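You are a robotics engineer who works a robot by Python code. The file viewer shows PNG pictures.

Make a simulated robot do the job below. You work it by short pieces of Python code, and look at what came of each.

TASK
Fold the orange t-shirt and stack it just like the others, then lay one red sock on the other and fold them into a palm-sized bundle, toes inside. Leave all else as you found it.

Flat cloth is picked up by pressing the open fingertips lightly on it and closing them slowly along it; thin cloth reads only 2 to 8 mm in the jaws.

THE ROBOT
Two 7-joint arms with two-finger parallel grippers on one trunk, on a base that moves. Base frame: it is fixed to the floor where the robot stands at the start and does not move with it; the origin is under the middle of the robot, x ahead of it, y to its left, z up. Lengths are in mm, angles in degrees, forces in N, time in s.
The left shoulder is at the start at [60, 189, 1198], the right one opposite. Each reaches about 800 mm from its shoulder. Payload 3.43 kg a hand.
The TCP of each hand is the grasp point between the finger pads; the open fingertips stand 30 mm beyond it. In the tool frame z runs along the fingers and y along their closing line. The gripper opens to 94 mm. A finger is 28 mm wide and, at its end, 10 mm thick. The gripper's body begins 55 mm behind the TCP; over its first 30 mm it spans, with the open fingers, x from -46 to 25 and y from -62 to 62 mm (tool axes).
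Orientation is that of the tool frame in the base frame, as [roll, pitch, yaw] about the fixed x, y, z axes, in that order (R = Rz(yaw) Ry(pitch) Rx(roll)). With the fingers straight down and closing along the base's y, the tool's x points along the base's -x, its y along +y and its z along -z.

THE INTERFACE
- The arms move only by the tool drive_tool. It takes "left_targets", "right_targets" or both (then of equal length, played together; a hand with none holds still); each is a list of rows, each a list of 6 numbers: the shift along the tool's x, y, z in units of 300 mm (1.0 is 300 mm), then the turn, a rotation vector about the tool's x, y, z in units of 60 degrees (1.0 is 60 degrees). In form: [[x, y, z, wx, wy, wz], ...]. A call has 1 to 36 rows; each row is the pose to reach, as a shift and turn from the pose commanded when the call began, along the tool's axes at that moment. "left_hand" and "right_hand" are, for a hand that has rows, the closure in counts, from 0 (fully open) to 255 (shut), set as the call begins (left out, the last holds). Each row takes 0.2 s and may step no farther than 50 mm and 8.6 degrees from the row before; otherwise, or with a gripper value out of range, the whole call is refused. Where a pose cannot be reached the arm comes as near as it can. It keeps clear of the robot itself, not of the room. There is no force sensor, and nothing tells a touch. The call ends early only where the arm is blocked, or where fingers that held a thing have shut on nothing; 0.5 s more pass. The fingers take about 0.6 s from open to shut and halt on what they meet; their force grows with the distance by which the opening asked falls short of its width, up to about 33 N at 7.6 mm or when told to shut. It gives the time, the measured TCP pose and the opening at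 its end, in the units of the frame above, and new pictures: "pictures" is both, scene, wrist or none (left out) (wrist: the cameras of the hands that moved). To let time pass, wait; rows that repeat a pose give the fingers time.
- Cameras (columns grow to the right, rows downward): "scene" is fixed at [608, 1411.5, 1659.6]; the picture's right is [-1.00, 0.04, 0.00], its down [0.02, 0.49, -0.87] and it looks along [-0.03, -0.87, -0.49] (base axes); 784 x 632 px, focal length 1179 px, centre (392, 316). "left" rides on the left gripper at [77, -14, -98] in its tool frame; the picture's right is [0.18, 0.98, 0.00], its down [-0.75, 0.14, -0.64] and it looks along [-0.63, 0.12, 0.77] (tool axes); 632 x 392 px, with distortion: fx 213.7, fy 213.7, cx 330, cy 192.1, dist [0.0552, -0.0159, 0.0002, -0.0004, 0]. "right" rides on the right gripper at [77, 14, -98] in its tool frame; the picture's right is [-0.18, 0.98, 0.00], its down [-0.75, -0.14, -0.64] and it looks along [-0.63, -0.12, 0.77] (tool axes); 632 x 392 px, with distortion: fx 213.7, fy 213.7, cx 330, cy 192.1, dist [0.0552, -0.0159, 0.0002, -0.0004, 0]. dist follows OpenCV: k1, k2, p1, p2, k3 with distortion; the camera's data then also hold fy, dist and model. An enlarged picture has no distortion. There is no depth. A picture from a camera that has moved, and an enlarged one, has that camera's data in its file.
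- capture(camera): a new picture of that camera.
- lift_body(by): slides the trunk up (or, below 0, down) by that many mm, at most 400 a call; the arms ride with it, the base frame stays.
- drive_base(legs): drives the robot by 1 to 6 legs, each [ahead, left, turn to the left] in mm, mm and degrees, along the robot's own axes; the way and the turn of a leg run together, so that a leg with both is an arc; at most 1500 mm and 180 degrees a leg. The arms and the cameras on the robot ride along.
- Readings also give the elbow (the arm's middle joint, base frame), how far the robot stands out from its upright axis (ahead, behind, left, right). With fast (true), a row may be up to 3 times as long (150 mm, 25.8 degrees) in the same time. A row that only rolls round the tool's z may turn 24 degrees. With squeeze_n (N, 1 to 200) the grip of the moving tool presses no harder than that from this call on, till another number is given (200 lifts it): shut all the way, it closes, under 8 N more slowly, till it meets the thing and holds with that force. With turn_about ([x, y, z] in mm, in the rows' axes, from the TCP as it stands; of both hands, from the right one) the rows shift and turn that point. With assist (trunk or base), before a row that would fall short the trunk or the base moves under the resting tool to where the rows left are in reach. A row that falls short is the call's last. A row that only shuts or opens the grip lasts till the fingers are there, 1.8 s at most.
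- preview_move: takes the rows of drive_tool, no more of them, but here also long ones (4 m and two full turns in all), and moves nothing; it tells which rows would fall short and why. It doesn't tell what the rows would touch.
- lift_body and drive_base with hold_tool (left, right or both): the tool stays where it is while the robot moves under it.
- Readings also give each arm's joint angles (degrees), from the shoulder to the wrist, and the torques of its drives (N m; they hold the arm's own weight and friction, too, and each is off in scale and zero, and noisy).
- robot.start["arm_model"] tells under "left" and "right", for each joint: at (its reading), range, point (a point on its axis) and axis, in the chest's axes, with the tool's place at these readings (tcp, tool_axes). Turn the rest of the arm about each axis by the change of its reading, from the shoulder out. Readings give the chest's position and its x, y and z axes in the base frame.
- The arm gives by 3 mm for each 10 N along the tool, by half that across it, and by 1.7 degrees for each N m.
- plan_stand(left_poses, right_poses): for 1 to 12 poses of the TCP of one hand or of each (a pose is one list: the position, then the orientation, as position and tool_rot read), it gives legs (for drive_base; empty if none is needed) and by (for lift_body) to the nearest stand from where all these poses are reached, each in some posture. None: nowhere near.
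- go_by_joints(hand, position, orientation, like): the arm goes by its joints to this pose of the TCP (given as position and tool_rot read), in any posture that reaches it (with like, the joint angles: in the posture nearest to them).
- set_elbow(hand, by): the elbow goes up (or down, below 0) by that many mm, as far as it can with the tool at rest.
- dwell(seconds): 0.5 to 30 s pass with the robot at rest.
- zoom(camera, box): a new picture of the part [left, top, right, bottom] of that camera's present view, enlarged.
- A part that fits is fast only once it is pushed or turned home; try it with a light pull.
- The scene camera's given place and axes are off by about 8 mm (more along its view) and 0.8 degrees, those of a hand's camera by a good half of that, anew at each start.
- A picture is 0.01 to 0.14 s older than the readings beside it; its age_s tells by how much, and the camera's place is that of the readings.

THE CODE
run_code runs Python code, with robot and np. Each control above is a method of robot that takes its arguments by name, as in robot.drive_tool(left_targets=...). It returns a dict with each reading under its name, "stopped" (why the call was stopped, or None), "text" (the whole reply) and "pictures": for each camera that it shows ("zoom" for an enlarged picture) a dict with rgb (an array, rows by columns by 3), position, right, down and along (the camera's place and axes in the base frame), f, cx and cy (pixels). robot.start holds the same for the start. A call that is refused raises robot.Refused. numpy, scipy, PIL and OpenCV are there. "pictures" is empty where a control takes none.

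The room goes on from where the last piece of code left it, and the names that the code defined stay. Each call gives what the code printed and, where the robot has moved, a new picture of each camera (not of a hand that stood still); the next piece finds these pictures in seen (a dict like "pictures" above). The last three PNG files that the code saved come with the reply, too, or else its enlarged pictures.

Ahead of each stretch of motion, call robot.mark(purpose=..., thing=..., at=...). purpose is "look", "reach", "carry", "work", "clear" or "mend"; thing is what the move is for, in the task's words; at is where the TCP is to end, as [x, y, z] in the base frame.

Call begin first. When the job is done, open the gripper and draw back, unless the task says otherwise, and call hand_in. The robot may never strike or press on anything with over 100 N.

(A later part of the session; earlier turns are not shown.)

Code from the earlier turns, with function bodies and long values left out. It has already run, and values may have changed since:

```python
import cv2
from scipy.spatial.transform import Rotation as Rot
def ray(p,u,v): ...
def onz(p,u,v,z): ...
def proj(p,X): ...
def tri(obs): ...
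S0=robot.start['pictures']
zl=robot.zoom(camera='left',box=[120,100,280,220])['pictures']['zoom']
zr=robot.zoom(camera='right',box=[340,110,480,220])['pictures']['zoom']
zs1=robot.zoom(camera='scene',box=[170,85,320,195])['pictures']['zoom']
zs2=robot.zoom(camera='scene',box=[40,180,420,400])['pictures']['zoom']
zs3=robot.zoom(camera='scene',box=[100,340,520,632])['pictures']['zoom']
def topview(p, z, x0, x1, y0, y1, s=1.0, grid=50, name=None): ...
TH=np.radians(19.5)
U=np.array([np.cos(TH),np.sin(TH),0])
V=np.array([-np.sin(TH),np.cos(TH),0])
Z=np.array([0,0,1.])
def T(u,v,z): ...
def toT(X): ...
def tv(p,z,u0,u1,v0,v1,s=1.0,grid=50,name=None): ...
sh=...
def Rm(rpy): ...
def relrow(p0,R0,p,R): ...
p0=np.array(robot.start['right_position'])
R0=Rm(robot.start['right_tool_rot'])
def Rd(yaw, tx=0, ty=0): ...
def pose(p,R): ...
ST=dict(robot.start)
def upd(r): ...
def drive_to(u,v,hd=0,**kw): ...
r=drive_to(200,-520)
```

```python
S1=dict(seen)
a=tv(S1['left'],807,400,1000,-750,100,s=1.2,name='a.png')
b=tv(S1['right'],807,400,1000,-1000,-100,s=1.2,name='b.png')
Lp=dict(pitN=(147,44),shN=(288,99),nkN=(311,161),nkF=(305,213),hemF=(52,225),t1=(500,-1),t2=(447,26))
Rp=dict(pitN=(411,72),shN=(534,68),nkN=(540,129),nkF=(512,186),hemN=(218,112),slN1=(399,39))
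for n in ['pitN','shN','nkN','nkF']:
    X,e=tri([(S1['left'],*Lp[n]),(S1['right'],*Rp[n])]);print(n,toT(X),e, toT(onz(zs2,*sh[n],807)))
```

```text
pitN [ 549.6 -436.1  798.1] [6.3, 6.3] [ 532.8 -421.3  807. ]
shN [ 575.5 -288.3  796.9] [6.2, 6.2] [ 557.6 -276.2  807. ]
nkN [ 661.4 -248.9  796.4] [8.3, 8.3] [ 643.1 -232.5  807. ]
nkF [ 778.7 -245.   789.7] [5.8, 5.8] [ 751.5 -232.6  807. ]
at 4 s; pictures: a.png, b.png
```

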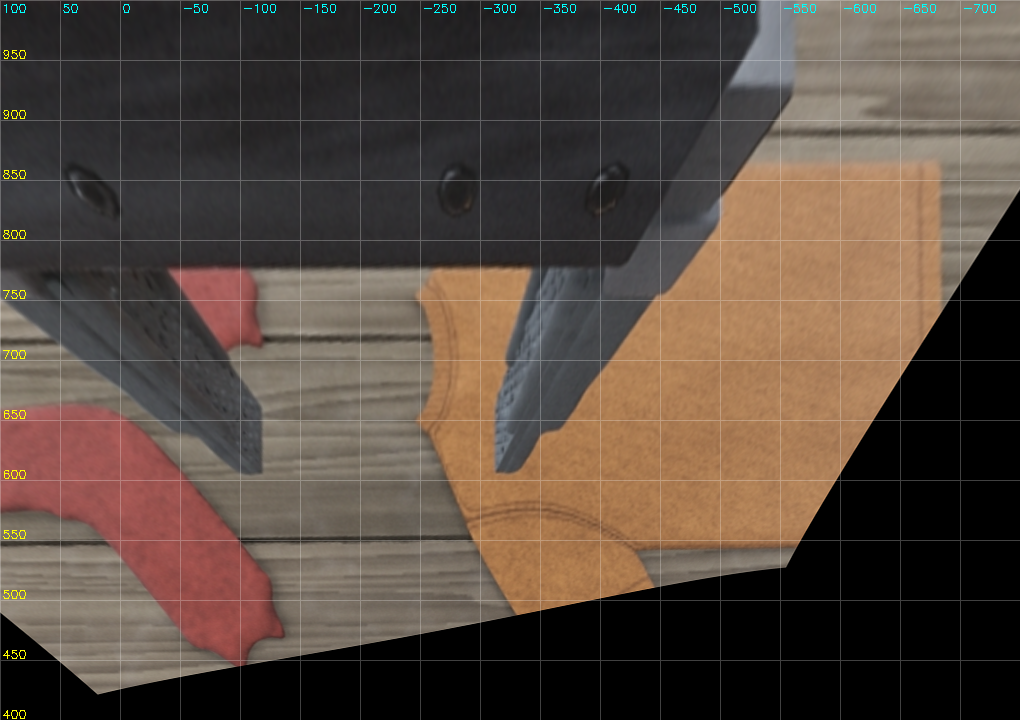

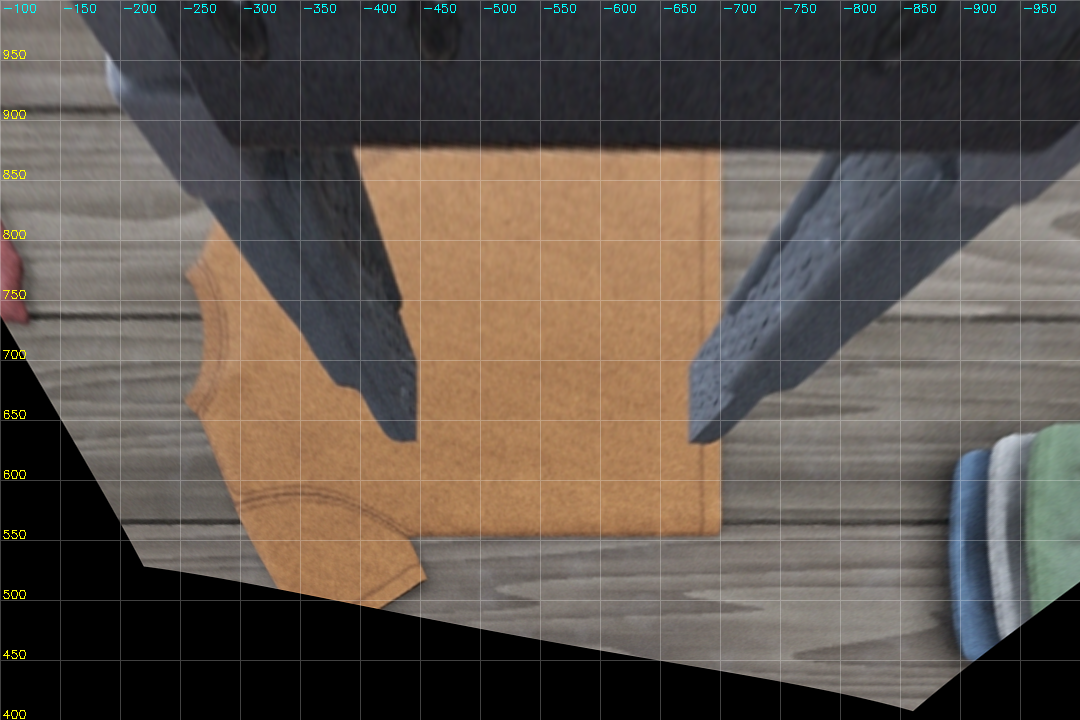

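```python
from scipy.spatial.transform import Slerp
CMD={}
def sync(hs=('left','right')):
    for h in hs: CMD[h]=(np.array(ST[h+'_position'],float),Rm(ST[h+'_tool_rot']))
sync()
def cnt(w): return int(round(np.clip(255*(1-w/94.),0,255)))
def resample(p0,R0,wps,n,ease=True,smooth=True):
    P=np.array([p0]+[w[0] for w in wps],float);Rs=Rot.from_matrix(np.array([R0]+[w[1] for w in wps]))
    d=[max(np.linalg.norm(P[i+1]-P[i]),np.degrees((Rs[i].inv()*Rs[i+1]).magnitude())*5,1e-3) for i in range(len(wps))]
    s=np.r_[0,np.cumsum(d)];s/=s[-1]
    t=np.arange(1,n+1)/n
    if ease: t=0.5*t+0.5*(0.5-0.5*np.cos(np.pi*t))
    t=np.clip(t,0,1)
    if smooth and len(wps)>1:
        from scipy.interpolate import PchipInterpolator
        Pt=PchipInterpolator(s,P)(t)
    else: Pt=np.stack([np.interp(t,s,P[:,k]) for k in range(3)],1)
    return list(zip(Pt,Slerp(s,Rs)(t).as_matrix()))
def okrows(p0,R0,path,vmax=48,wmax=8.3):
    p,R=p0,R0
    for q,Q in path:
        if np.linalg.norm(q-p)>vmax or np.degrees(Rot.from_matrix(R.T@Q).magnitude())>wmax: return False
        p,R=q,Q
    return True
def plan(left=None,right=None,v=40,n=None,ease=True):
    W={h:w for h,w in (('left',left),('right',right)) if w is not None}
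    for k in ([n] if n else range(1,200)):
        paths={h:resample(*CMD[h],w,k,ease) for h,w in W.items()}
        if n or all(okrows(*CMD[h],paths[h],v) for h in W): return paths
def play(paths,lw=None,rw=None,preview=False,**kw):
    n=len(next(iter(paths.values())))
    for i in range(0,n,36):
        a={h+'_targets':[[float(x) for x in relrow(*CMD[h],p,R)] for p,R in pa[i:i+36]] for h,pa in paths.items()}
        if preview:
            print(robot.preview_move(**a)['text']);return
        if lw is not None: a['left_hand']=cnt(lw)
        if rw is not None: a['right_hand']=cnt(rw)
        r=upd(robot.drive_tool(**a,**kw))
        for h,pa in paths.items(): CMD[h]=pa[i:i+36][-1]
        if r['stopped']: print('STOPPED',r['stopped']);print(r['text']);break
    for h in paths:
        print(h,'at',toT(ST[h+'_position']),'err',toT(np.array(ST[h+'_position'])-CMD[h][0]),'rot err %.1f'%np.degrees(Rot.from_matrix(Rm(ST[h+'_tool_rot']).T@CMD[h][1]).magnitude()),'w',ST[h+'_gripper_width'],'tq',ST[h+'_joint torques'])
    return r
def move(left=None,right=None,v=40,n=None,ease=True,**kw): return play(plan(left,right,v,n,ease),**kw)
L=[(T(465,-372,905),Rd(-90))];Rr=[(T(563,-672,905),Rd(90))]
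move(L+[(T(465,-372,830),Rd(-90))],Rr+[(T(563,-672,830),Rd(90))],preview=True)
move(L+[(T(465,-372,830),Rd(-90)),(T(765,-372,850),Rd(-90))],Rr+[(T(563,-672,830),Rd(90)),(T(680,-672,850),Rd(90))],preview=True)
```

```text
every row is in reach
every row is in reach
at 4 s; pictures: scene
```

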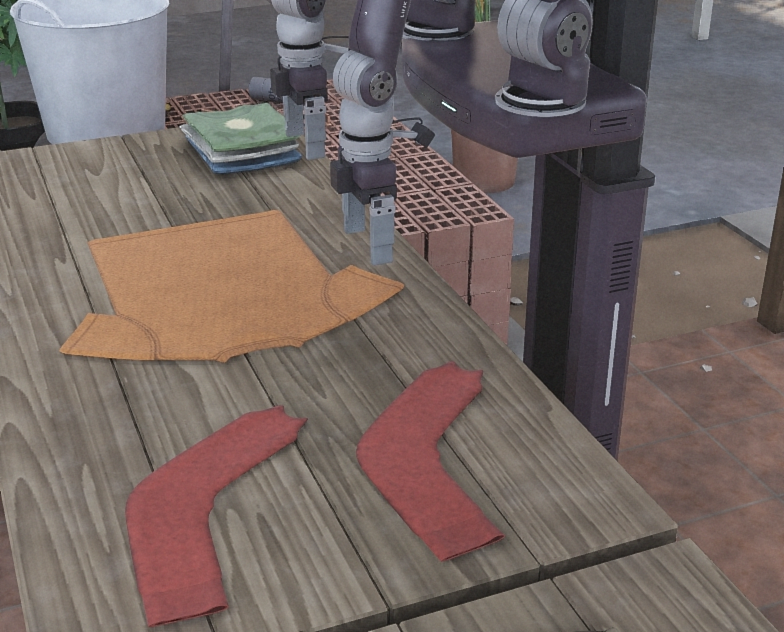

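```python
LOG=[]
def logpics(pics,st,tag):
    for c,p in pics.items():
        if c in('left','right'): LOG.append(dict(cam=c,p=p,tcp=np.array(st[c+'_position'],float),R=Rm(st[c+'_tool_rot']),tag=tag))
        elif c=='scene': LOG.append(dict(cam=c,p=p,tag=tag))
logpics(S0,robot.start,0);logpics(S1,ST,1)
robot.mark(purpose='reach',thing='orange t-shirt',at=list(T(465,-372,835)))
r=move([(T(465,-372,895),Rd(-90))],[(T(563,-672,895),Rd(90))],lw=50,rw=50,pictures='both')
S2=r['pictures'];logpics(S2,ST,2)
tv(S2['left'],803,300,800,-650,-150,s=1.8,name='a.png');tv(S2['right'],803,330,830,-900,-400,s=1.8,name='b.png');
```

```text
left at [ 463.7 -372.3  896.7] err [-1.3 -0.3  1.7] rot err 0.3 w 50.5 tq [0.84, -7.69, -4.77, 0.86, -0.02, 0.03, -0.06]
right at [ 561.6 -671.7  896.7] err [-1.4  0.3  1.7] rot err 0.4 w 50.2 tq [0.3, -9.74, -7.77, -1.86, -0.04, 0.22, -0.03]
at 8 s; pictures: scene, right, left, a.png, b.png
```

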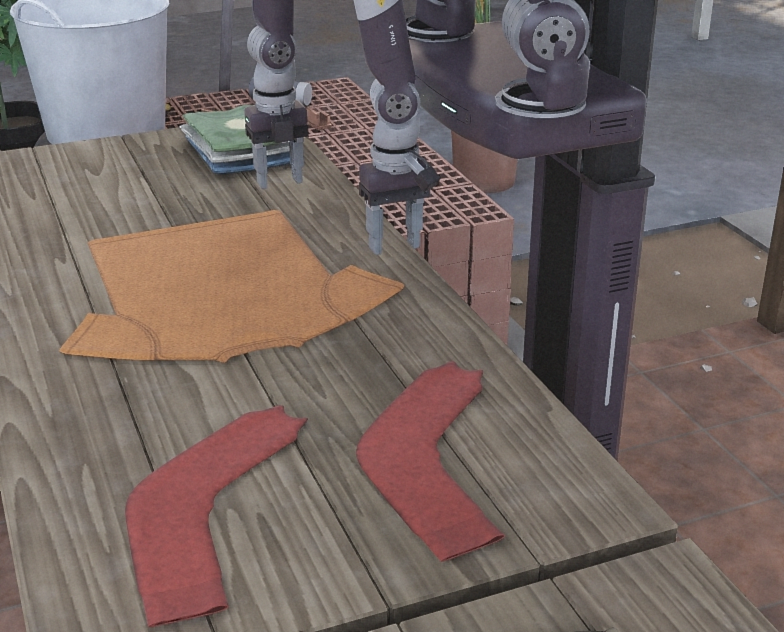

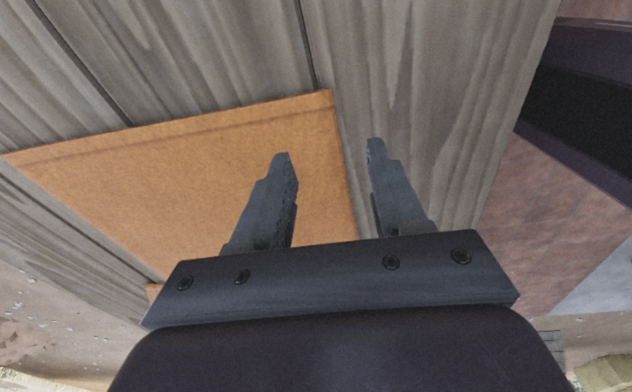

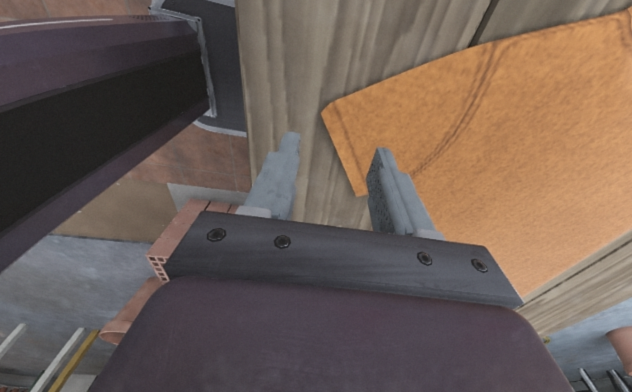

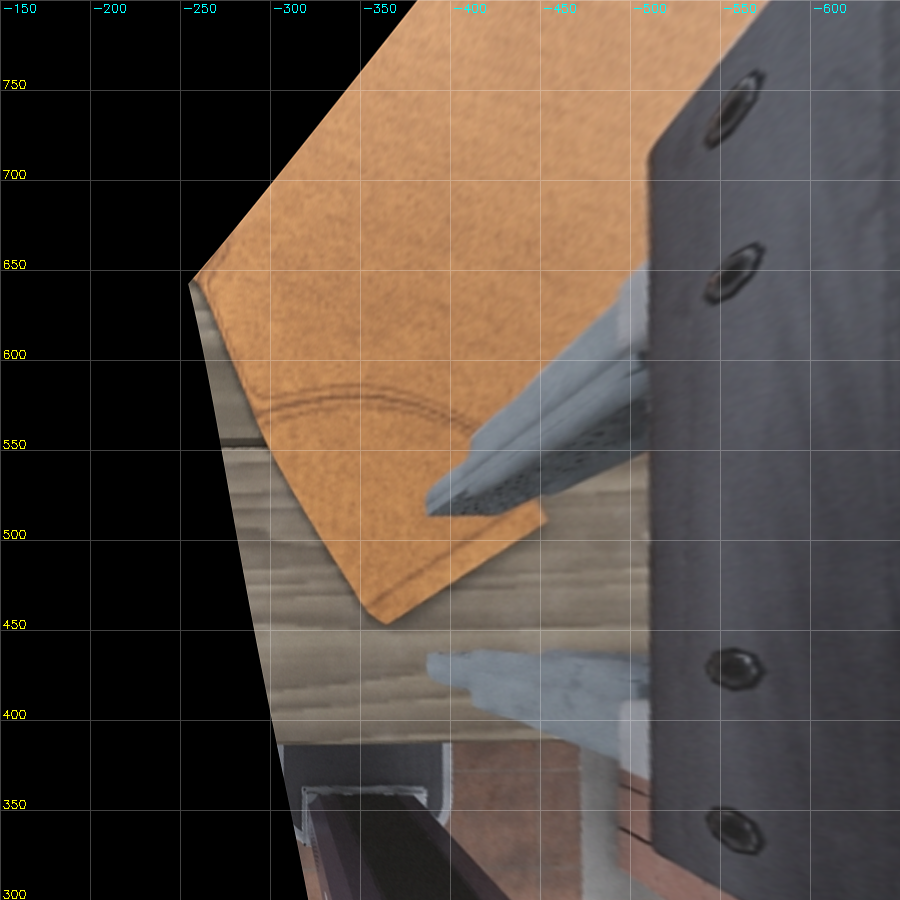

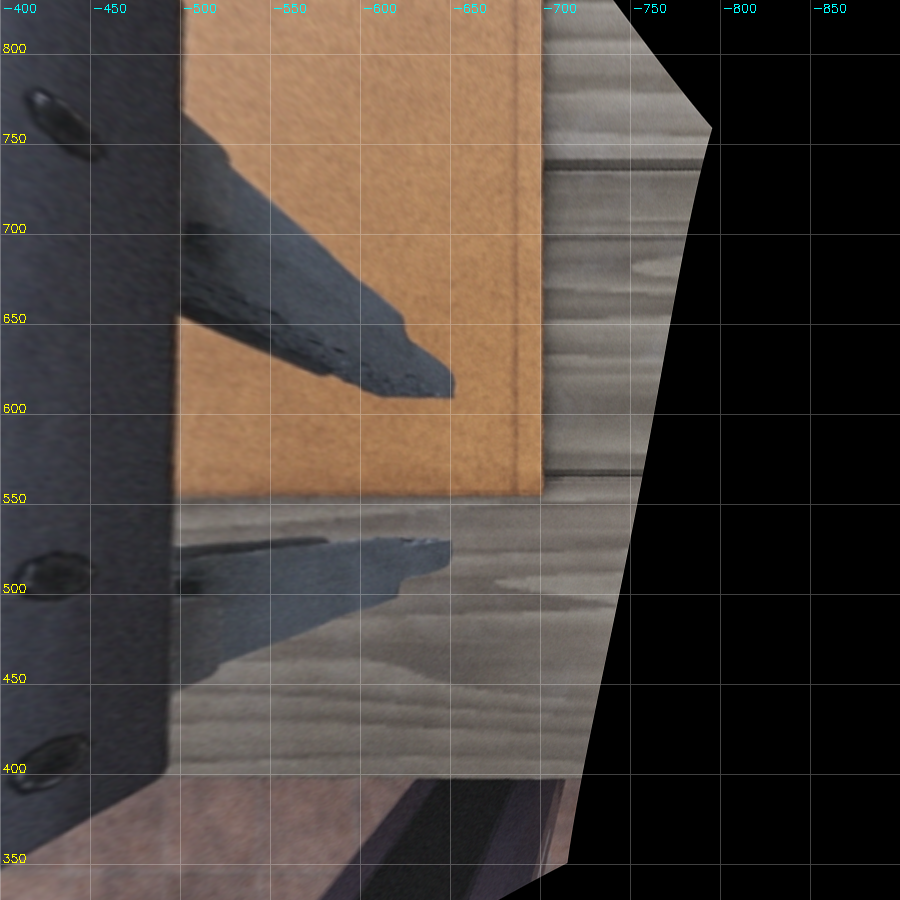

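```python
from scipy.optimize import least_squares
obs=[]
def add(view,d): 
    for n,uv in d.items(): obs.append((view,n,uv))
views={'s':('scene',zs2,None),'s3':('scene',zs3,None)}
for e in LOG:
    if e['cam']!='scene': views[e['cam'][0]+str(e['tag'])]=(e['cam'],e['p'],e)
add('s',sh);add('s3',dict(t1=(715,143),t2=(661,128),t3=(387,234),t4=(340,209),c1=(755,453),c2=(637,499)))
add('l1',dict(pitN=(147,44),shN=(288,99),nkN=(311,161),nkF=(305,213),hemF=(52,225),t2=(447,26),t4=(382,208)))
add('r1',Rp)
add('r2',dict(hemN=(331,89),hemF=(-1,154),slF1=(146,285)))
add('l2',dict(slN2=(323,109),slN1=(356,196),shN=(497,41)))
views['l0z']=('left',zl,views['l0'][2]);views['r0z']=('right',zr,views['r0'][2])
add('l0z',dict(t1=(194,119),t2=(164,186)));add('r0z',dict(t1=(262,138),t2=(212,214)))
add('r0',dict(slN2=(270,211)))
names=sorted({o[1] for o in obs})
def corr(p,cam,x,R=None):
    k={'scene':0,'left':6,'right':12}[cam];q=dict(p)
    B=np.array([p['right'],p['down'],p['along']]).T
    Q=B@Rot.from_rotvec(np.radians(x[k+3:k+6])).as_matrix()
    q['position']=p['position']+B@x[k:k+3];q['right'],q['down'],q['along']=Q.T
    return q
tips={'l2':[((299,133),-25.2),((377,148),25.2)],'r2':[((288,152),-25.1),((367,138),25.1)],'l1':[((266,127),-47),((408,152),47)],'r1':[((257,157),-47),((402,133),47)]}
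def res(x):
    zt=x[18];off={'left':x[19:22],'right':x[22:25],'scene':np.zeros(3)};xt=x[25]
    P={n:np.r_[x[26+2*i:28+2*i],zt+3] for i,n in enumerate(names)}
    o=[]
    for v,n,uv in obs:
        cam,p,e=views[v];q=corr(p,cam,x);q['position']=q['position']+off[cam]
        sg=2.0*p['f']/(213.7 if cam!='scene' else 1179.3)*(0.75 if cam!='scene' else .5)
        if v[1:2]=='0': sg*=2
        o+=list((proj(q,P[n])[0]-uv)/sg)
    for v,l in tips.items():
        cam,p,e=views[v];q=corr(p,cam,x)
        for uv,y in l: o+=list((proj(q,e['tcp']+e['R']@np.array([xt,y,30]))[0]-uv)/1.)
    o+=list(x[0:3]/8)+list(x[3:6]/.8)+list(x[6:9]/3)+list(x[9:12]/.4)+list(x[12:15]/3)+list(x[15:18]/.4)+list(x[19:25]/3)+[(xt-14)/2]
    return np.array(o)
x0=np.zeros(26+2*len(names));x0[18]=803;x0[25]=14
for i,n in enumerate(names):
    v,_,uv=[o for o in obs if o[1]==n][0];x0[26+2*i:28+2*i]=onz(views[v][1],*uv,806)[:2]
sol=least_squares(res,x0);X=sol.x
np.set_printoptions(precision=2)
print(X[:18].reshape(3,6),'\nzt',X[18],'offL',toT(X[19:22]),'offR',toT(X[22:25]),X[25],sol.cost)
print('sd z',np.sqrt(np.linalg.inv(sol.jac.T@sol.jac)[18,18]))
np.set_printoptions(precision=1)
for i,n in enumerate(names): print(n,toT(np.r_[X[26+2*i:28+2*i],0])[:2])
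print(res(X)[:2*len(obs)].round(1))
```

```text
[[-7.49  0.11  5.81 -0.12 -0.37 -0.08]
 [-2.41 -0.62  0.6  -0.01 -0.16 -0.24]
 [-1.02 -2.65  1.97  0.52  0.33 -0.38]] 
zt 794.5145148514512 offL [2.37 1.68 0.31] offR [-3.09 -0.64  0.1 ] 15.24965785875227 19.61060959255306
sd z 2.5449080301352733
c1 [568.1 220.4]
c2 [649.3 232. ]
hemF [ 883.7 -701.4]
hemN [ 552.5 -702.8]
nkF [ 766.  -248.7]
nkN [ 656.7 -249.8]
pitF [ 880.8 -436.1]
pitN [ 547.2 -437.6]
shF [ 854.3 -289. ]
shN [ 572.  -290.3]
slF1 [ 919.6 -452.5]
slF2 [ 974.5 -362.4]
slN1 [ 510.1 -454.7]
slN2 [ 454.4 -361.9]
t1 [ 444.5 -100.2]
t2 [ 472.7 -135.2]
t3 [702.3 -76.3]
t4 [ 723.9 -115.8]
[ 0.6 -0.6 -0.  -0.2  0.4 -0.2 -0.  -0.  -0.8  1.3  0.2  0.2  0.2  0.6  0.  -0.   0.2  0.5  0.  -0.  -0.1 -0.8 -0.1 -0.4 -0.1 -0.2 -0.6 -0.8 -0.
 -0.  -0.   0.6 -0.  -0.  -0.  -0.   0.1  0.5 -0.3  0.1  0.2  1.2 -0.6  0.1  0.1  0.   0.7 -0.1 -0.6 -0.7 -0.3 -0.2 -0.1  0.1  0.1 -0.8  0.9  0.2
 -0.7  0.4 -0.9 -0.5 -0.4  0.5  0.  -0.  -0.3 -0.7  0.1  0.2 -0.3 -0.8 -0.1 -0.1 -0.1 -0.1 -0.1 -0.   0.5 -0.3  0.5 -0.1  0.3 -0.1]
at 8 s; pictures: none, as the robot has not moved
```

```python
CAL=X.copy();OFF={'left':X[19:22].copy(),'right':X[22:25].copy()}
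def C(p,cam): return corr(p,cam,CAL)
sync()
r=move([(T(477,-373,833),Rd(-90))],[(T(573,-682,833),Rd(90))],lw=44,rw=38,v=25,pictures='wrist')
def zz(h,box=None):
    box=box or ([240,70,440,220] if h=='left' else [230,70,430,220])
    return robot.zoom(camera=h,box=box)['pictures']['zoom']
zz('left');zz('right');
```

```text
left at [ 477.7 -373.3  833.5] err [ 0.7 -0.3  0.5] rot err 0.4 w 43.5 tq [0.26, -8.37, -4.01, 1.02, 0.02, 0.03, -0.11]
right at [ 572.8 -682.8  832.4] err [-0.2 -0.8 -0.6] rot err 0.3 w 38.5 tq [-0.17, -11.33, -7.28, -0.92, -0.07, 0.26, -0.01]
at 9 s; pictures: scene, right, left, 037_zoom.png, 038_zoom.png
```

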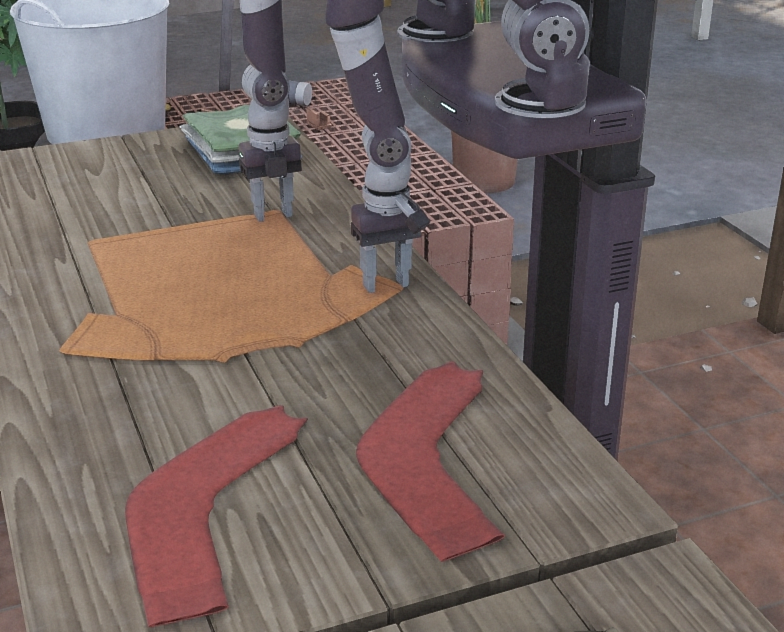

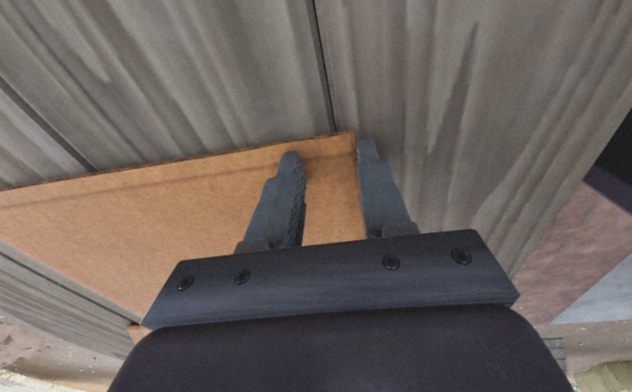

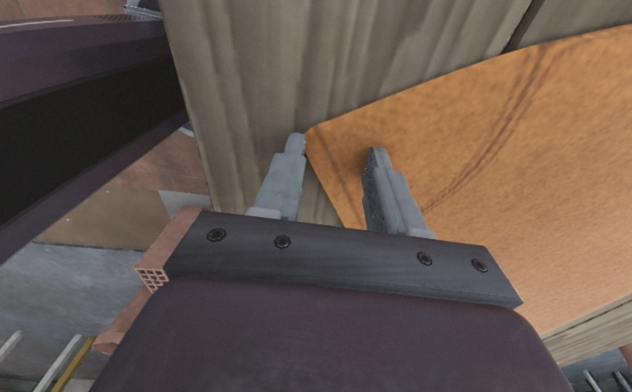

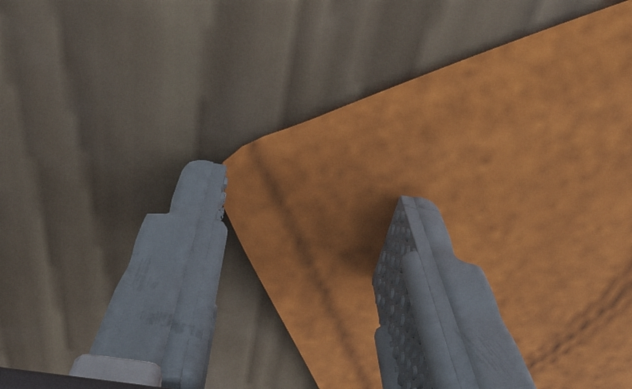

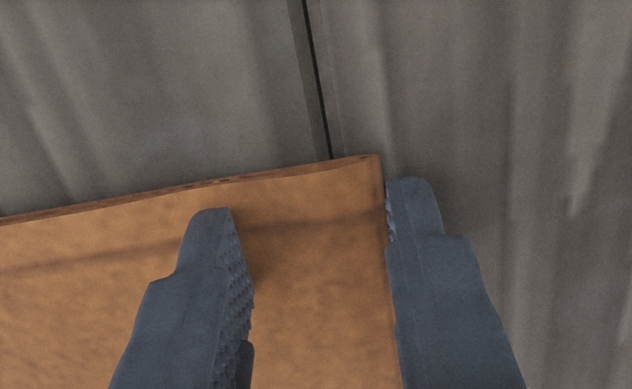

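```python
S3=r['pictures'];logpics(S3,ST,3)
def zscan(pa,pb,box,zs):
    out=[]
    for z in zs:
        a,b=[cv2.GaussianBlur(cv2.cvtColor(tv(p,z,*box,s=1.5,grid=0),cv2.COLOR_RGB2GRAY).astype(np.float32),(0,0),1) for p in(pa,pb)]
        a-=cv2.GaussianBlur(a,(0,0),8);b-=cv2.GaussianBlur(b,(0,0),8)
        m=cv2.matchTemplate(a,b[8:-8,8:-8],cv2.TM_CCOEFF_NORMED);k=np.unravel_index(m.argmax(),m.shape)
        out.append((z,round(float(m[8,8]),2),round(float(m.max()),2),int(k[0]-8),int(k[1]-8)))
    return out
zs=range(786,808,2)
print(zscan(C(S2['right'],'right'),C(S3['right'],'right'),(420,800,-750,-708),zs))
print(zscan(C(S2['left'],'left'),C(S3['left'],'left'),(480,640,-350,-300),zs))
print(zscan(C(S2['right'],'right'),C(S3['right'],'right'),(680,860,-710,-640),zs))
```

```text
[(786, 0.16, 0.36, 0, -8), (788, 0.21, 0.4, 0, -8), (790, 0.28, 0.46, 0, -8), (792, 0.33, 0.52, 0, -8), (794, 0.36, 0.55, -1, -8), (796, 0.34, 0.56, -1, -8), (798, 0.29, 0.53, -1, -8), (800, 0.23, 0.48, -2, -8), (802, 0.18, 0.4, -2, -8), (804, 0.13, 0.31, -3, -8), (806, 0.08, 0.22, -3, -8)]
[(786, 0.43, 0.84, 4, 0), (788, 0.48, 0.86, 4, 0), (790, 0.54, 0.88, 3, 0), (792, 0.61, 0.91, 3, 0), (794, 0.68, 0.92, 2, 0), (796, 0.77, 0.94, 2, 0), (798, 0.83, 0.92, 1, 0), (800, 0.86, 0.9, 1, 0), (802, 0.84, 0.84, 0, 0), (804, 0.77, 0.77, 0, 0), (806, 0.67, 0.7, -1, 0)]
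[(786, 0.06, 0.81, 6, 6), (788, 0.13, 0.77, 5, 5), (790, 0.21, 0.73, 4, 4), (792, 0.29, 0.7, 3, 4), (794, 0.38, 0.68, 2, 3), (796, 0.45, 0.64, 0, 2), (798, 0.5, 0.61, -1, 2), (800, 0.51, 0.57, -2, 1), (802, 0.48, 0.51, -3, 1), (804, 0.42, 0.45, -5, 0), (806, 0.32, 0.38, -7, -1)]
at 9 s; pictures: none, as the robot has not moved
```

```python
r=move([(T(477,-373,825.5),Rd(-90))],[(T(573,-682,825.5),Rd(90))],n=2,pictures='wrist')
zz('left');zz('right');
```

```text
left at [ 477.5 -373.1  832.2] err [ 0.5 -0.1  6.7] rot err 0.4 w 43.5 tq [0.13, -3.92, -1.58, 1.08, 0.0, 0.29, -0.06]
right at [ 573.  -682.4  830.1] err [-0.  -0.4  4.6] rot err 0.7 w 38.2 tq [-0.02, -5.83, -4.31, -0.53, -0.08, 0.32, -0.08]
at 10 s; pictures: scene, 041_zoom.png, 042_zoom.png
```

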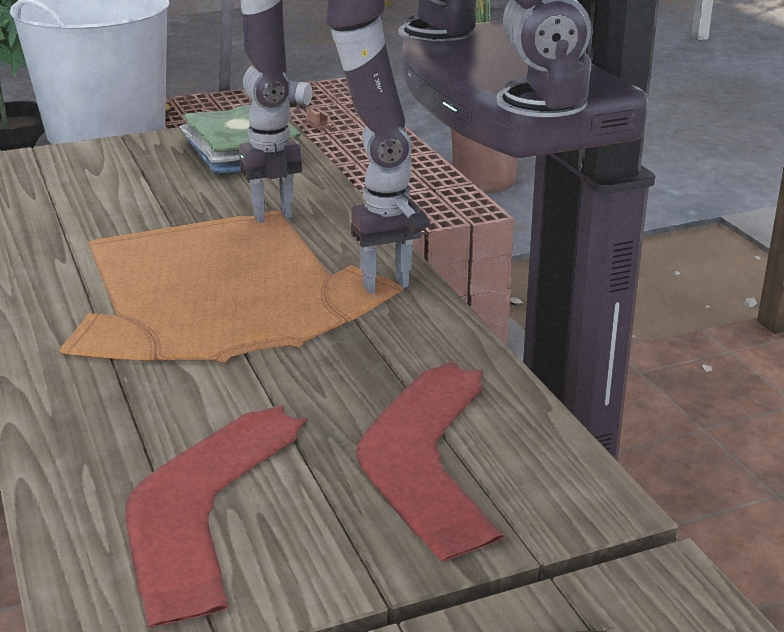

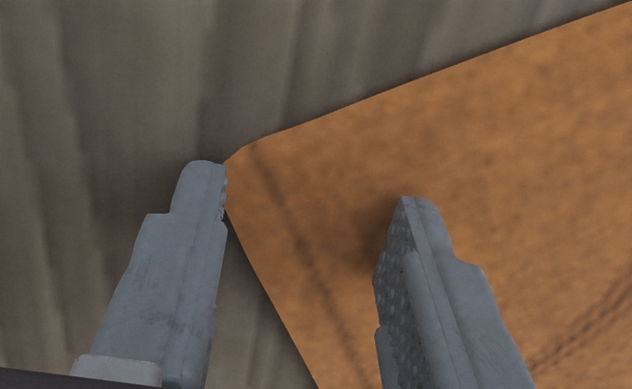

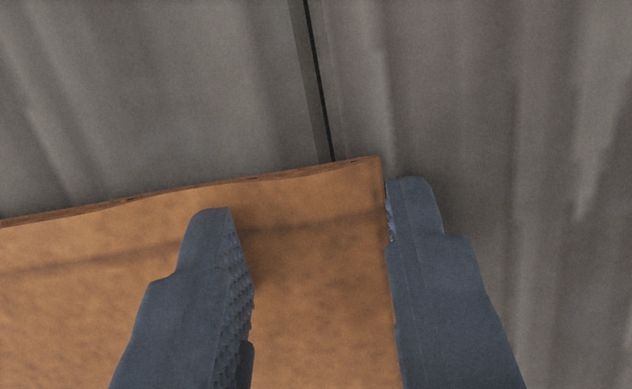

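```python
robot.mark(purpose='work',thing='orange t-shirt',at=list(T(495,-373,831)))
r=move([(T(484,-373,830.5),Rd(-90))],[(T(579,-682,828.5),Rd(90))],n=3,lw=26,rw=22,squeeze_n=7)
zz('left');zz('right');
```

```text
left at [ 484.1 -373.2  832.6] err [ 0.1 -0.2  2.1] rot err 0.4 w 27.5 tq [0.45, -7.44, -4.09, 0.64, 0.01, 0.13, -0.11]
right at [ 580.1 -682.4  830.5] err [ 1.1 -0.4  2. ] rot err 0.6 w 22.5 tq [-0.32, -8.89, -5.59, -0.64, -0.06, 0.31, 0.03]
at 11 s; pictures: scene, right, left, 045_zoom.png, 046_zoom.png
```

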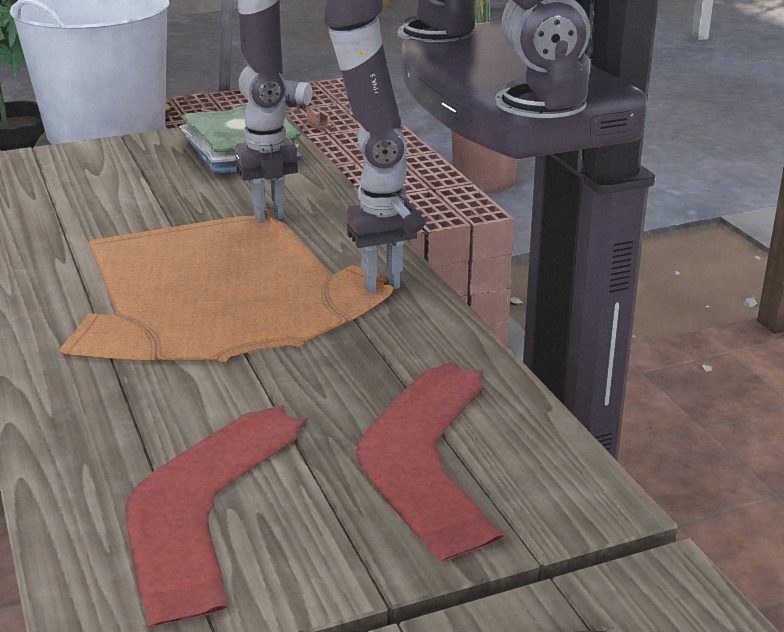

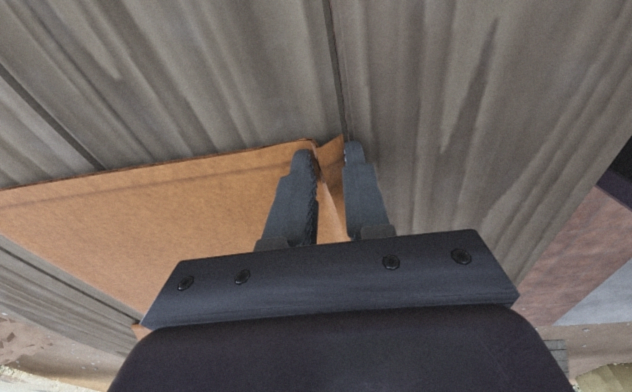

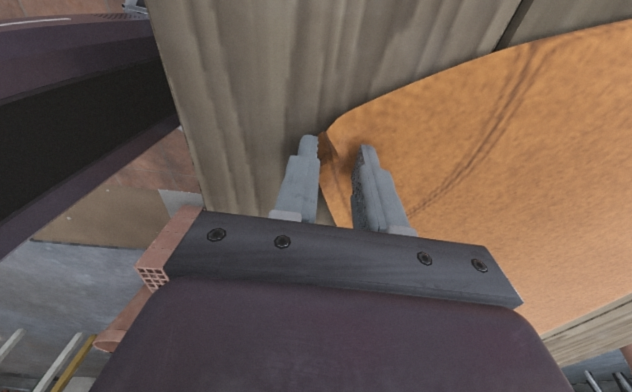

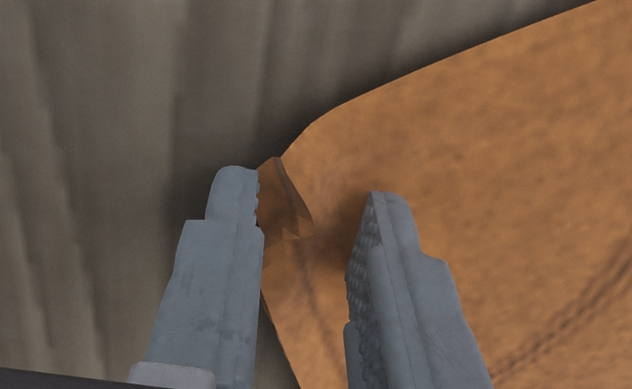

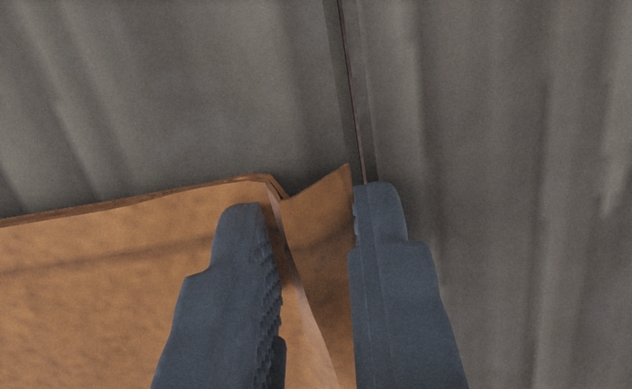

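```python
r=move([(T(494,-373,831.5),Rd(-90))],[(T(587,-682,829.5),Rd(90))],n=4,lw=0,rw=0,squeeze_n=7)
zz('left');zz('right');
```

```text
left at [ 494.5 -373.5  832.7] err [ 0.5 -0.5  1.2] rot err 0.3 w 4.0 tq [-0.07, -8.12, -4.0, 1.05, -0.15, 0.17, -0.13]
right at [ 587.  -682.4  830.8] err [-0.  -0.4  1.3] rot err 0.3 w 4.0 tq [-0.08, -9.59, -6.54, -0.6, -0.17, 0.24, 0.05]
at 13 s; pictures: scene, right, left, 049_zoom.png, 050_zoom.png
```

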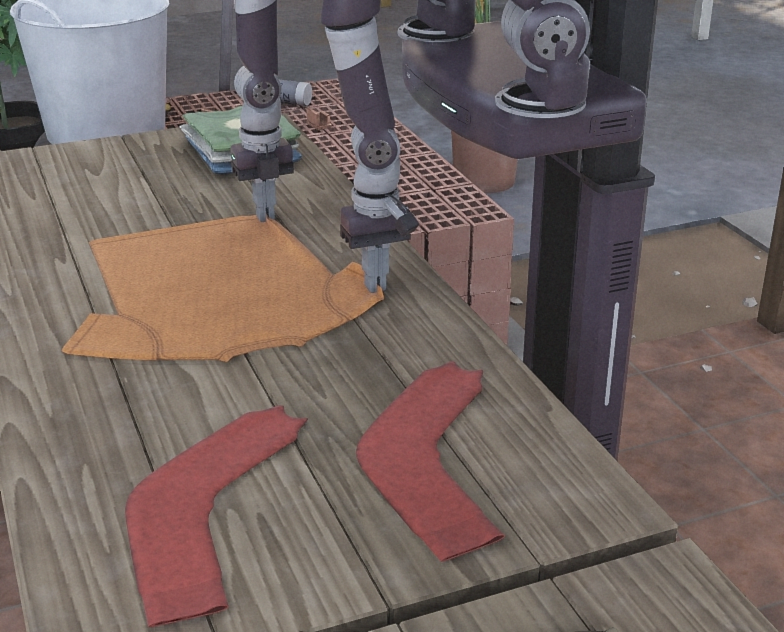

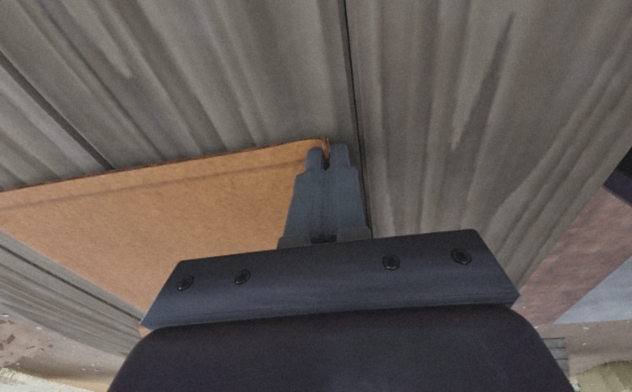

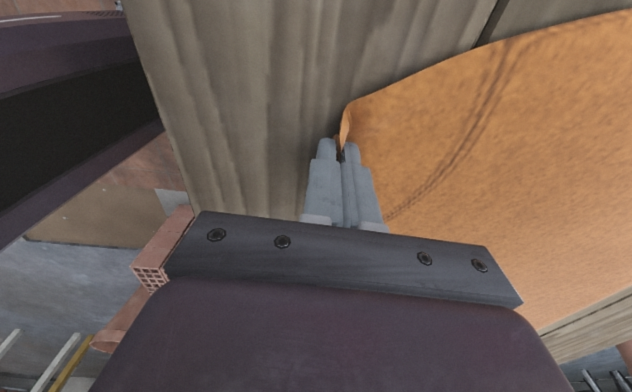

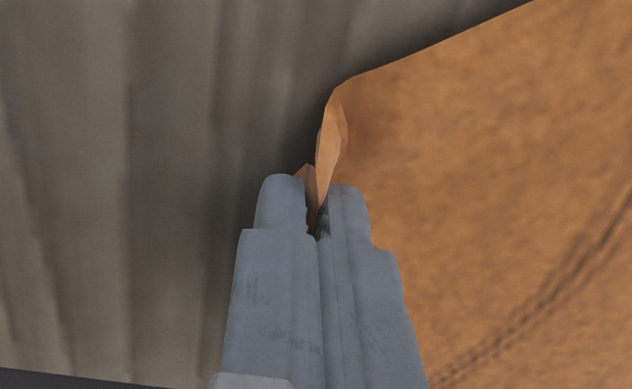

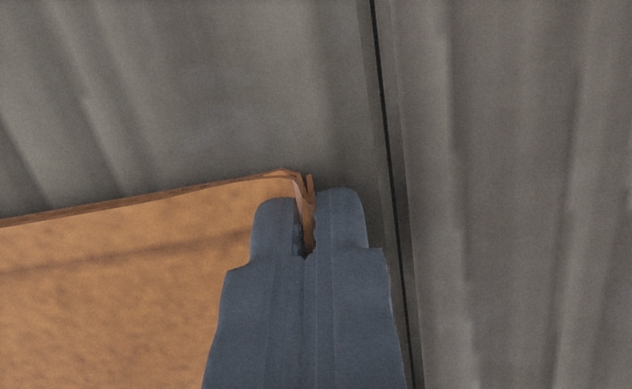

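```python
zl_,zr_=832.5,830.5
def lin(pts,R,v): return [(T(u,v,z),R) for u,z in pts]
def sub(h,wps,n):  # spline through waypoints at even times
    from scipy.interpolate import PchipInterpolator
    P=np.array([CMD[h][0]]+[w[0] for w in wps]);Rs=Rot.from_matrix(np.array([CMD[h][1]]+[w[1] for w in wps]))
    s=np.linspace(0,1,len(P));t=np.arange(1,n+1)/n;t=np.clip(0.6*t+0.4*(0.5-0.5*np.cos(np.pi*t)),0,1)
    return list(zip(PchipInterpolator(s,P)(t),Slerp(s,Rs)(t).as_matrix()))
Lw=lin([(525,zl_+55),(575,zl_+105),(635,zl_+125),(700,zl_+90),(742,zl_+28)],Rd(-90),-373)
Rw=lin([(598,zr_+22),(618,zr_+46),(645,zr_+60),(663,zr_+46),(670,zr_+22)],Rd(90),-682)
robot.mark(purpose='work',thing='orange t-shirt',at=list(T(742,-373,860)))
r=play({'left':sub('left',Lw,18),'right':sub('right',Rw,18)},lw=0,rw=0,squeeze_n=20)
robot.zoom(camera='scene',box=[40,150,420,400]);zz('left',[150,0,510,230]);zz('right',[150,0,510,230]);
```

```text
left at [ 742.4 -374.   861.3] err [ 0.4 -1.   0.8] rot err 0.2 w 4.0 tq [0.81, -14.12, -7.98, -2.36, -0.05, 0.14, -0.12]
right at [ 669.6 -682.2  852.3] err [-0.4 -0.2 -0.2] rot err 0.4 w 4.0 tq [0.38, -13.34, -9.43, -2.63, -0.1, 0.2, -0.02]
at 17 s; pictures: scene, right, left, 053_zoom.png, 054_zoom.png, 055_zoom.png
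```

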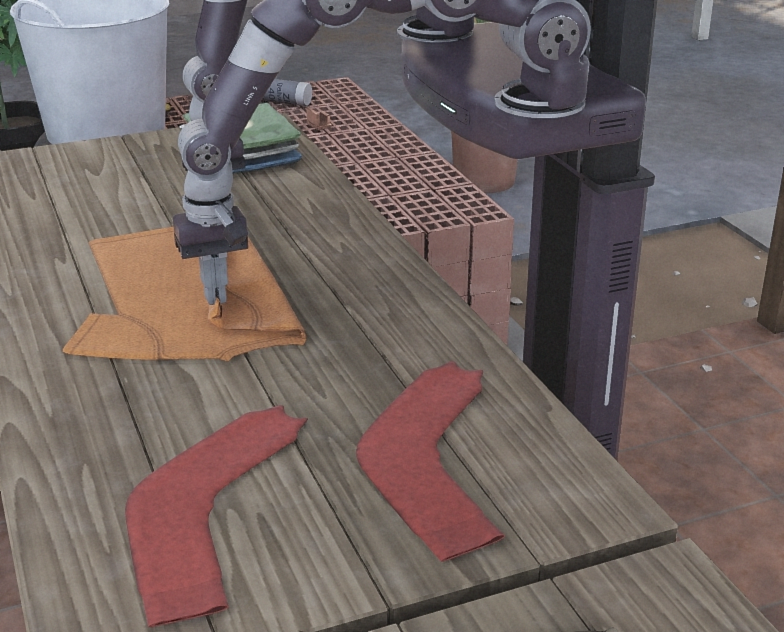

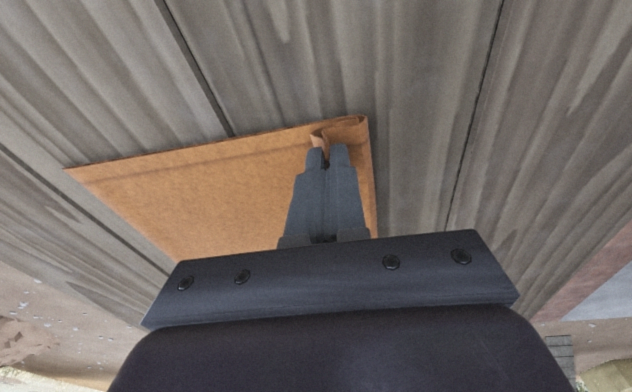

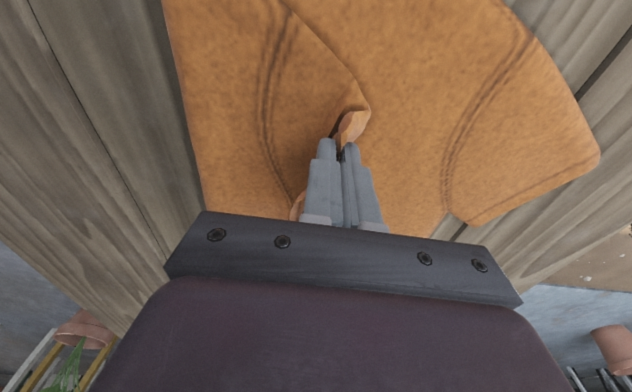

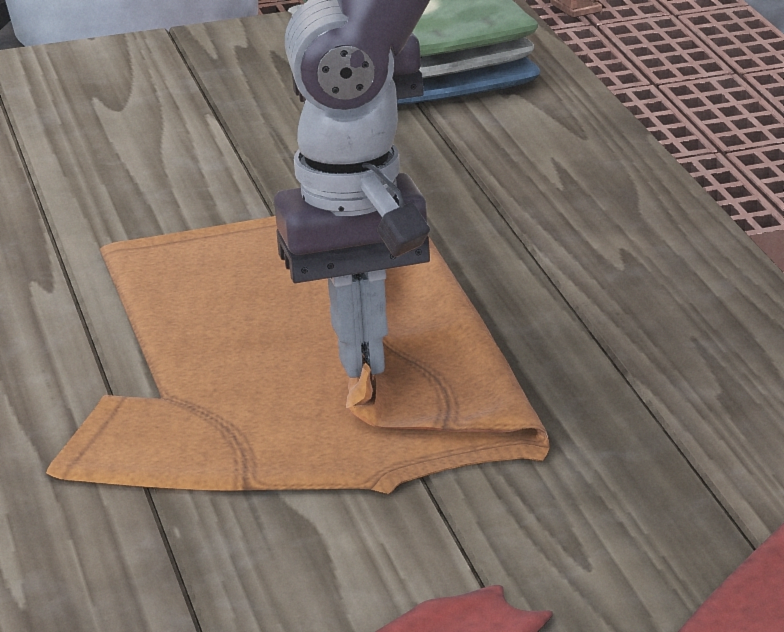

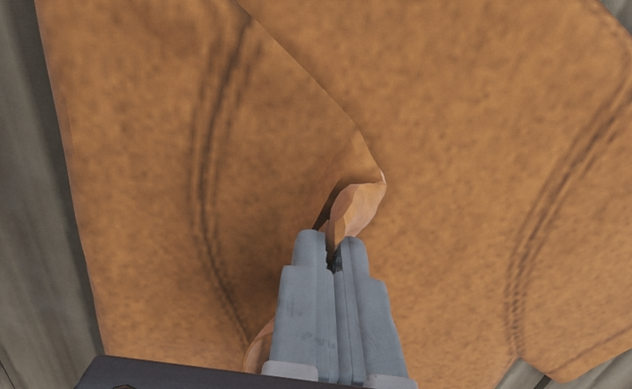

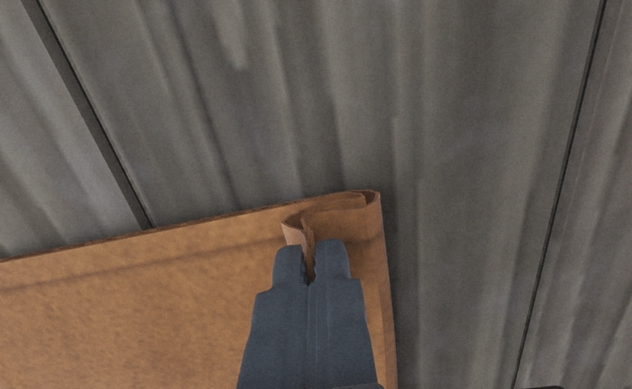

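```python
def CT(p,cam):
    q=corr(p,cam,CAL)
    if cam!='scene': q['position']=q['position']+OFF[cam]
    return q
def scn(box,z,ext,s=2,name='s.png'):
    p=robot.zoom(camera='scene',box=box)['pictures']['zoom']
    # correction is in camera axes, same for a zoom
    tv(CT(p,'scene'),z,*ext,s=s,name=name);return p
tv(CT(seen['left'],'left'),804,560,1000,-560,-200,s=2,name='a.png');tv(CT(seen['right'],'right'),804,560,920,-780,-500,s=2,name='b.png');
scn([40,150,420,400],802,(560,1000,-740,-200));
for n,(a,b) in dict(nearR=(683,283),nearL=(228,362),farR=(515,124),farL=(66,188)).items(): print(n,toT(onz(CT(zs1,'scene'),a,b,856)))
for n,(a,b) in dict(nearR=(688,405),nearL=(232,482),farL=(83,298)).items(): print('blue',n,toT(onz(CT(zs1,'scene'),a,b,806)))
```

```text
nearR [ 452.6 -894.1  856. ]
nearL [ 623.1 -879.5  856. ]
farR [  462. -1079.   856.]
farL [  637.6 -1072.6   856. ]
blue nearR [ 450.4 -901.5  806. ]
blue nearL [ 622.5 -891.9  806. ]
blue farL [  632.1 -1088.5   806. ]
at 17 s; pictures: a.png, b.png, s.png
```

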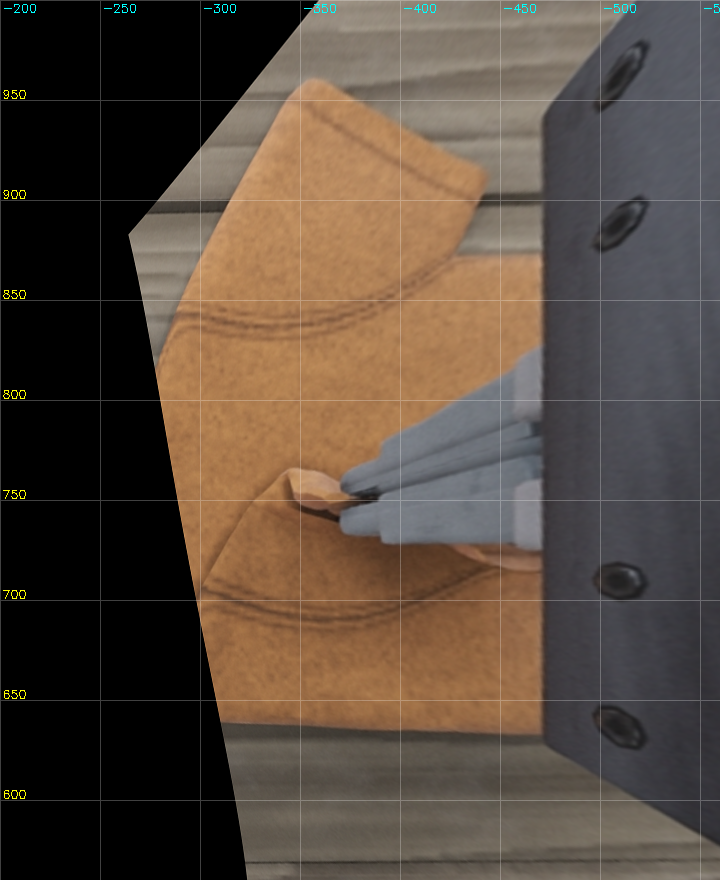

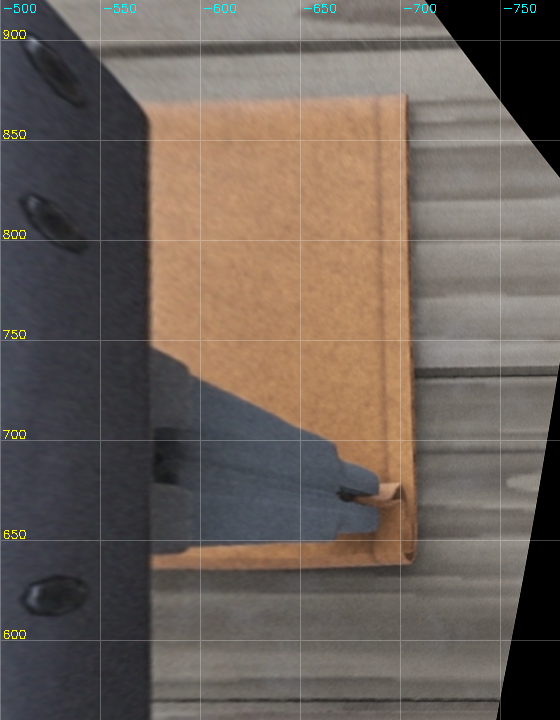

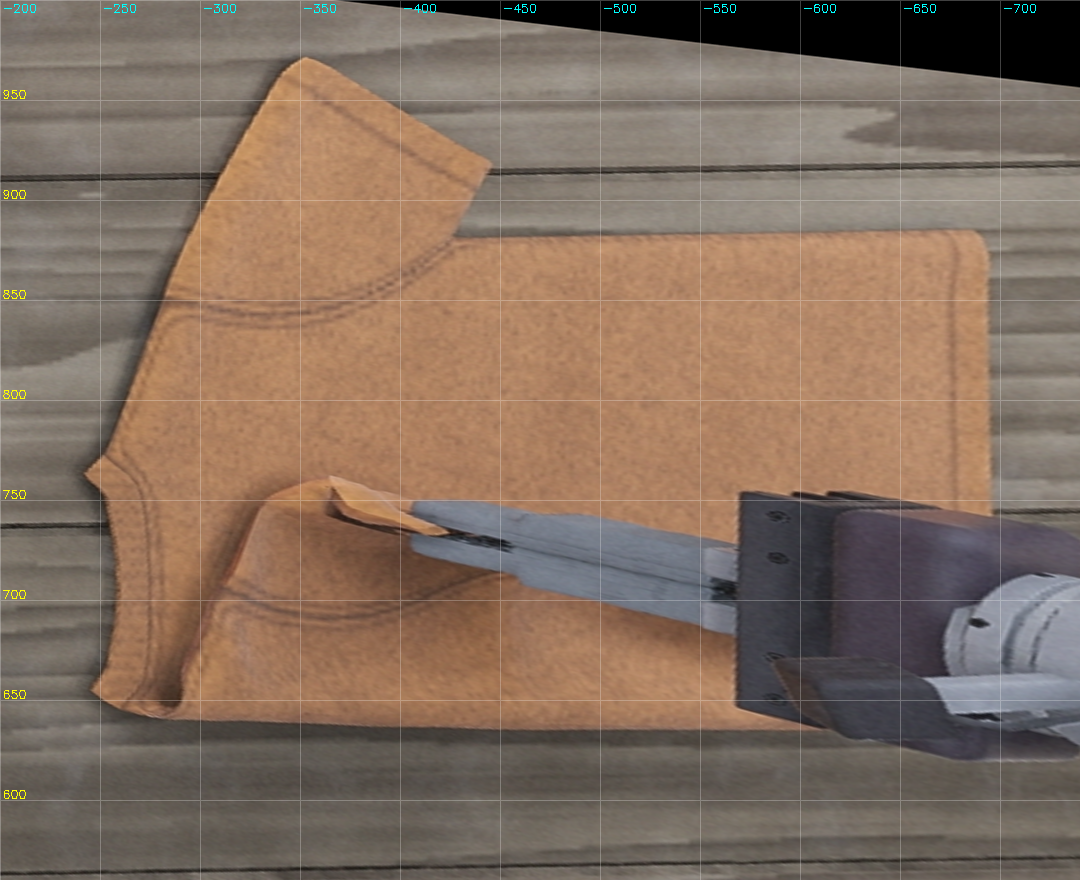

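```python
r=move(lin([(726,zl_+28),(723,zl_+14)],Rd(-90),-373),lin([(661,zr_+21),(660,zr_+12)],Rd(90),-682),n=5)
scn([40,150,420,400],802,(560,1000,-740,-200));zz('left',[150,0,510,230]);zz('right',[150,0,510,230]);
tv(CT(seen['left'],'left'),804,560,1000,-560,-200,s=2,name='a.png');tv(CT(seen['right'],'right'),804,560,920,-780,-500,s=2,name='b.png');
```

```text
left at [ 723.3 -373.9  847.2] err [ 0.3 -0.9  0.7] rot err 0.2 w 4.0 tq [1.14, -14.29, -7.97, -2.48, -0.05, 0.15, -0.07]
right at [ 660.2 -681.9  842.8] err [0.2 0.1 0.3] rot err 0.4 w 4.0 tq [0.43, -13.34, -8.57, -2.18, -0.12, 0.07, -0.01]
at 18 s; pictures: scene, right, left, s.png, a.png, b.png
```

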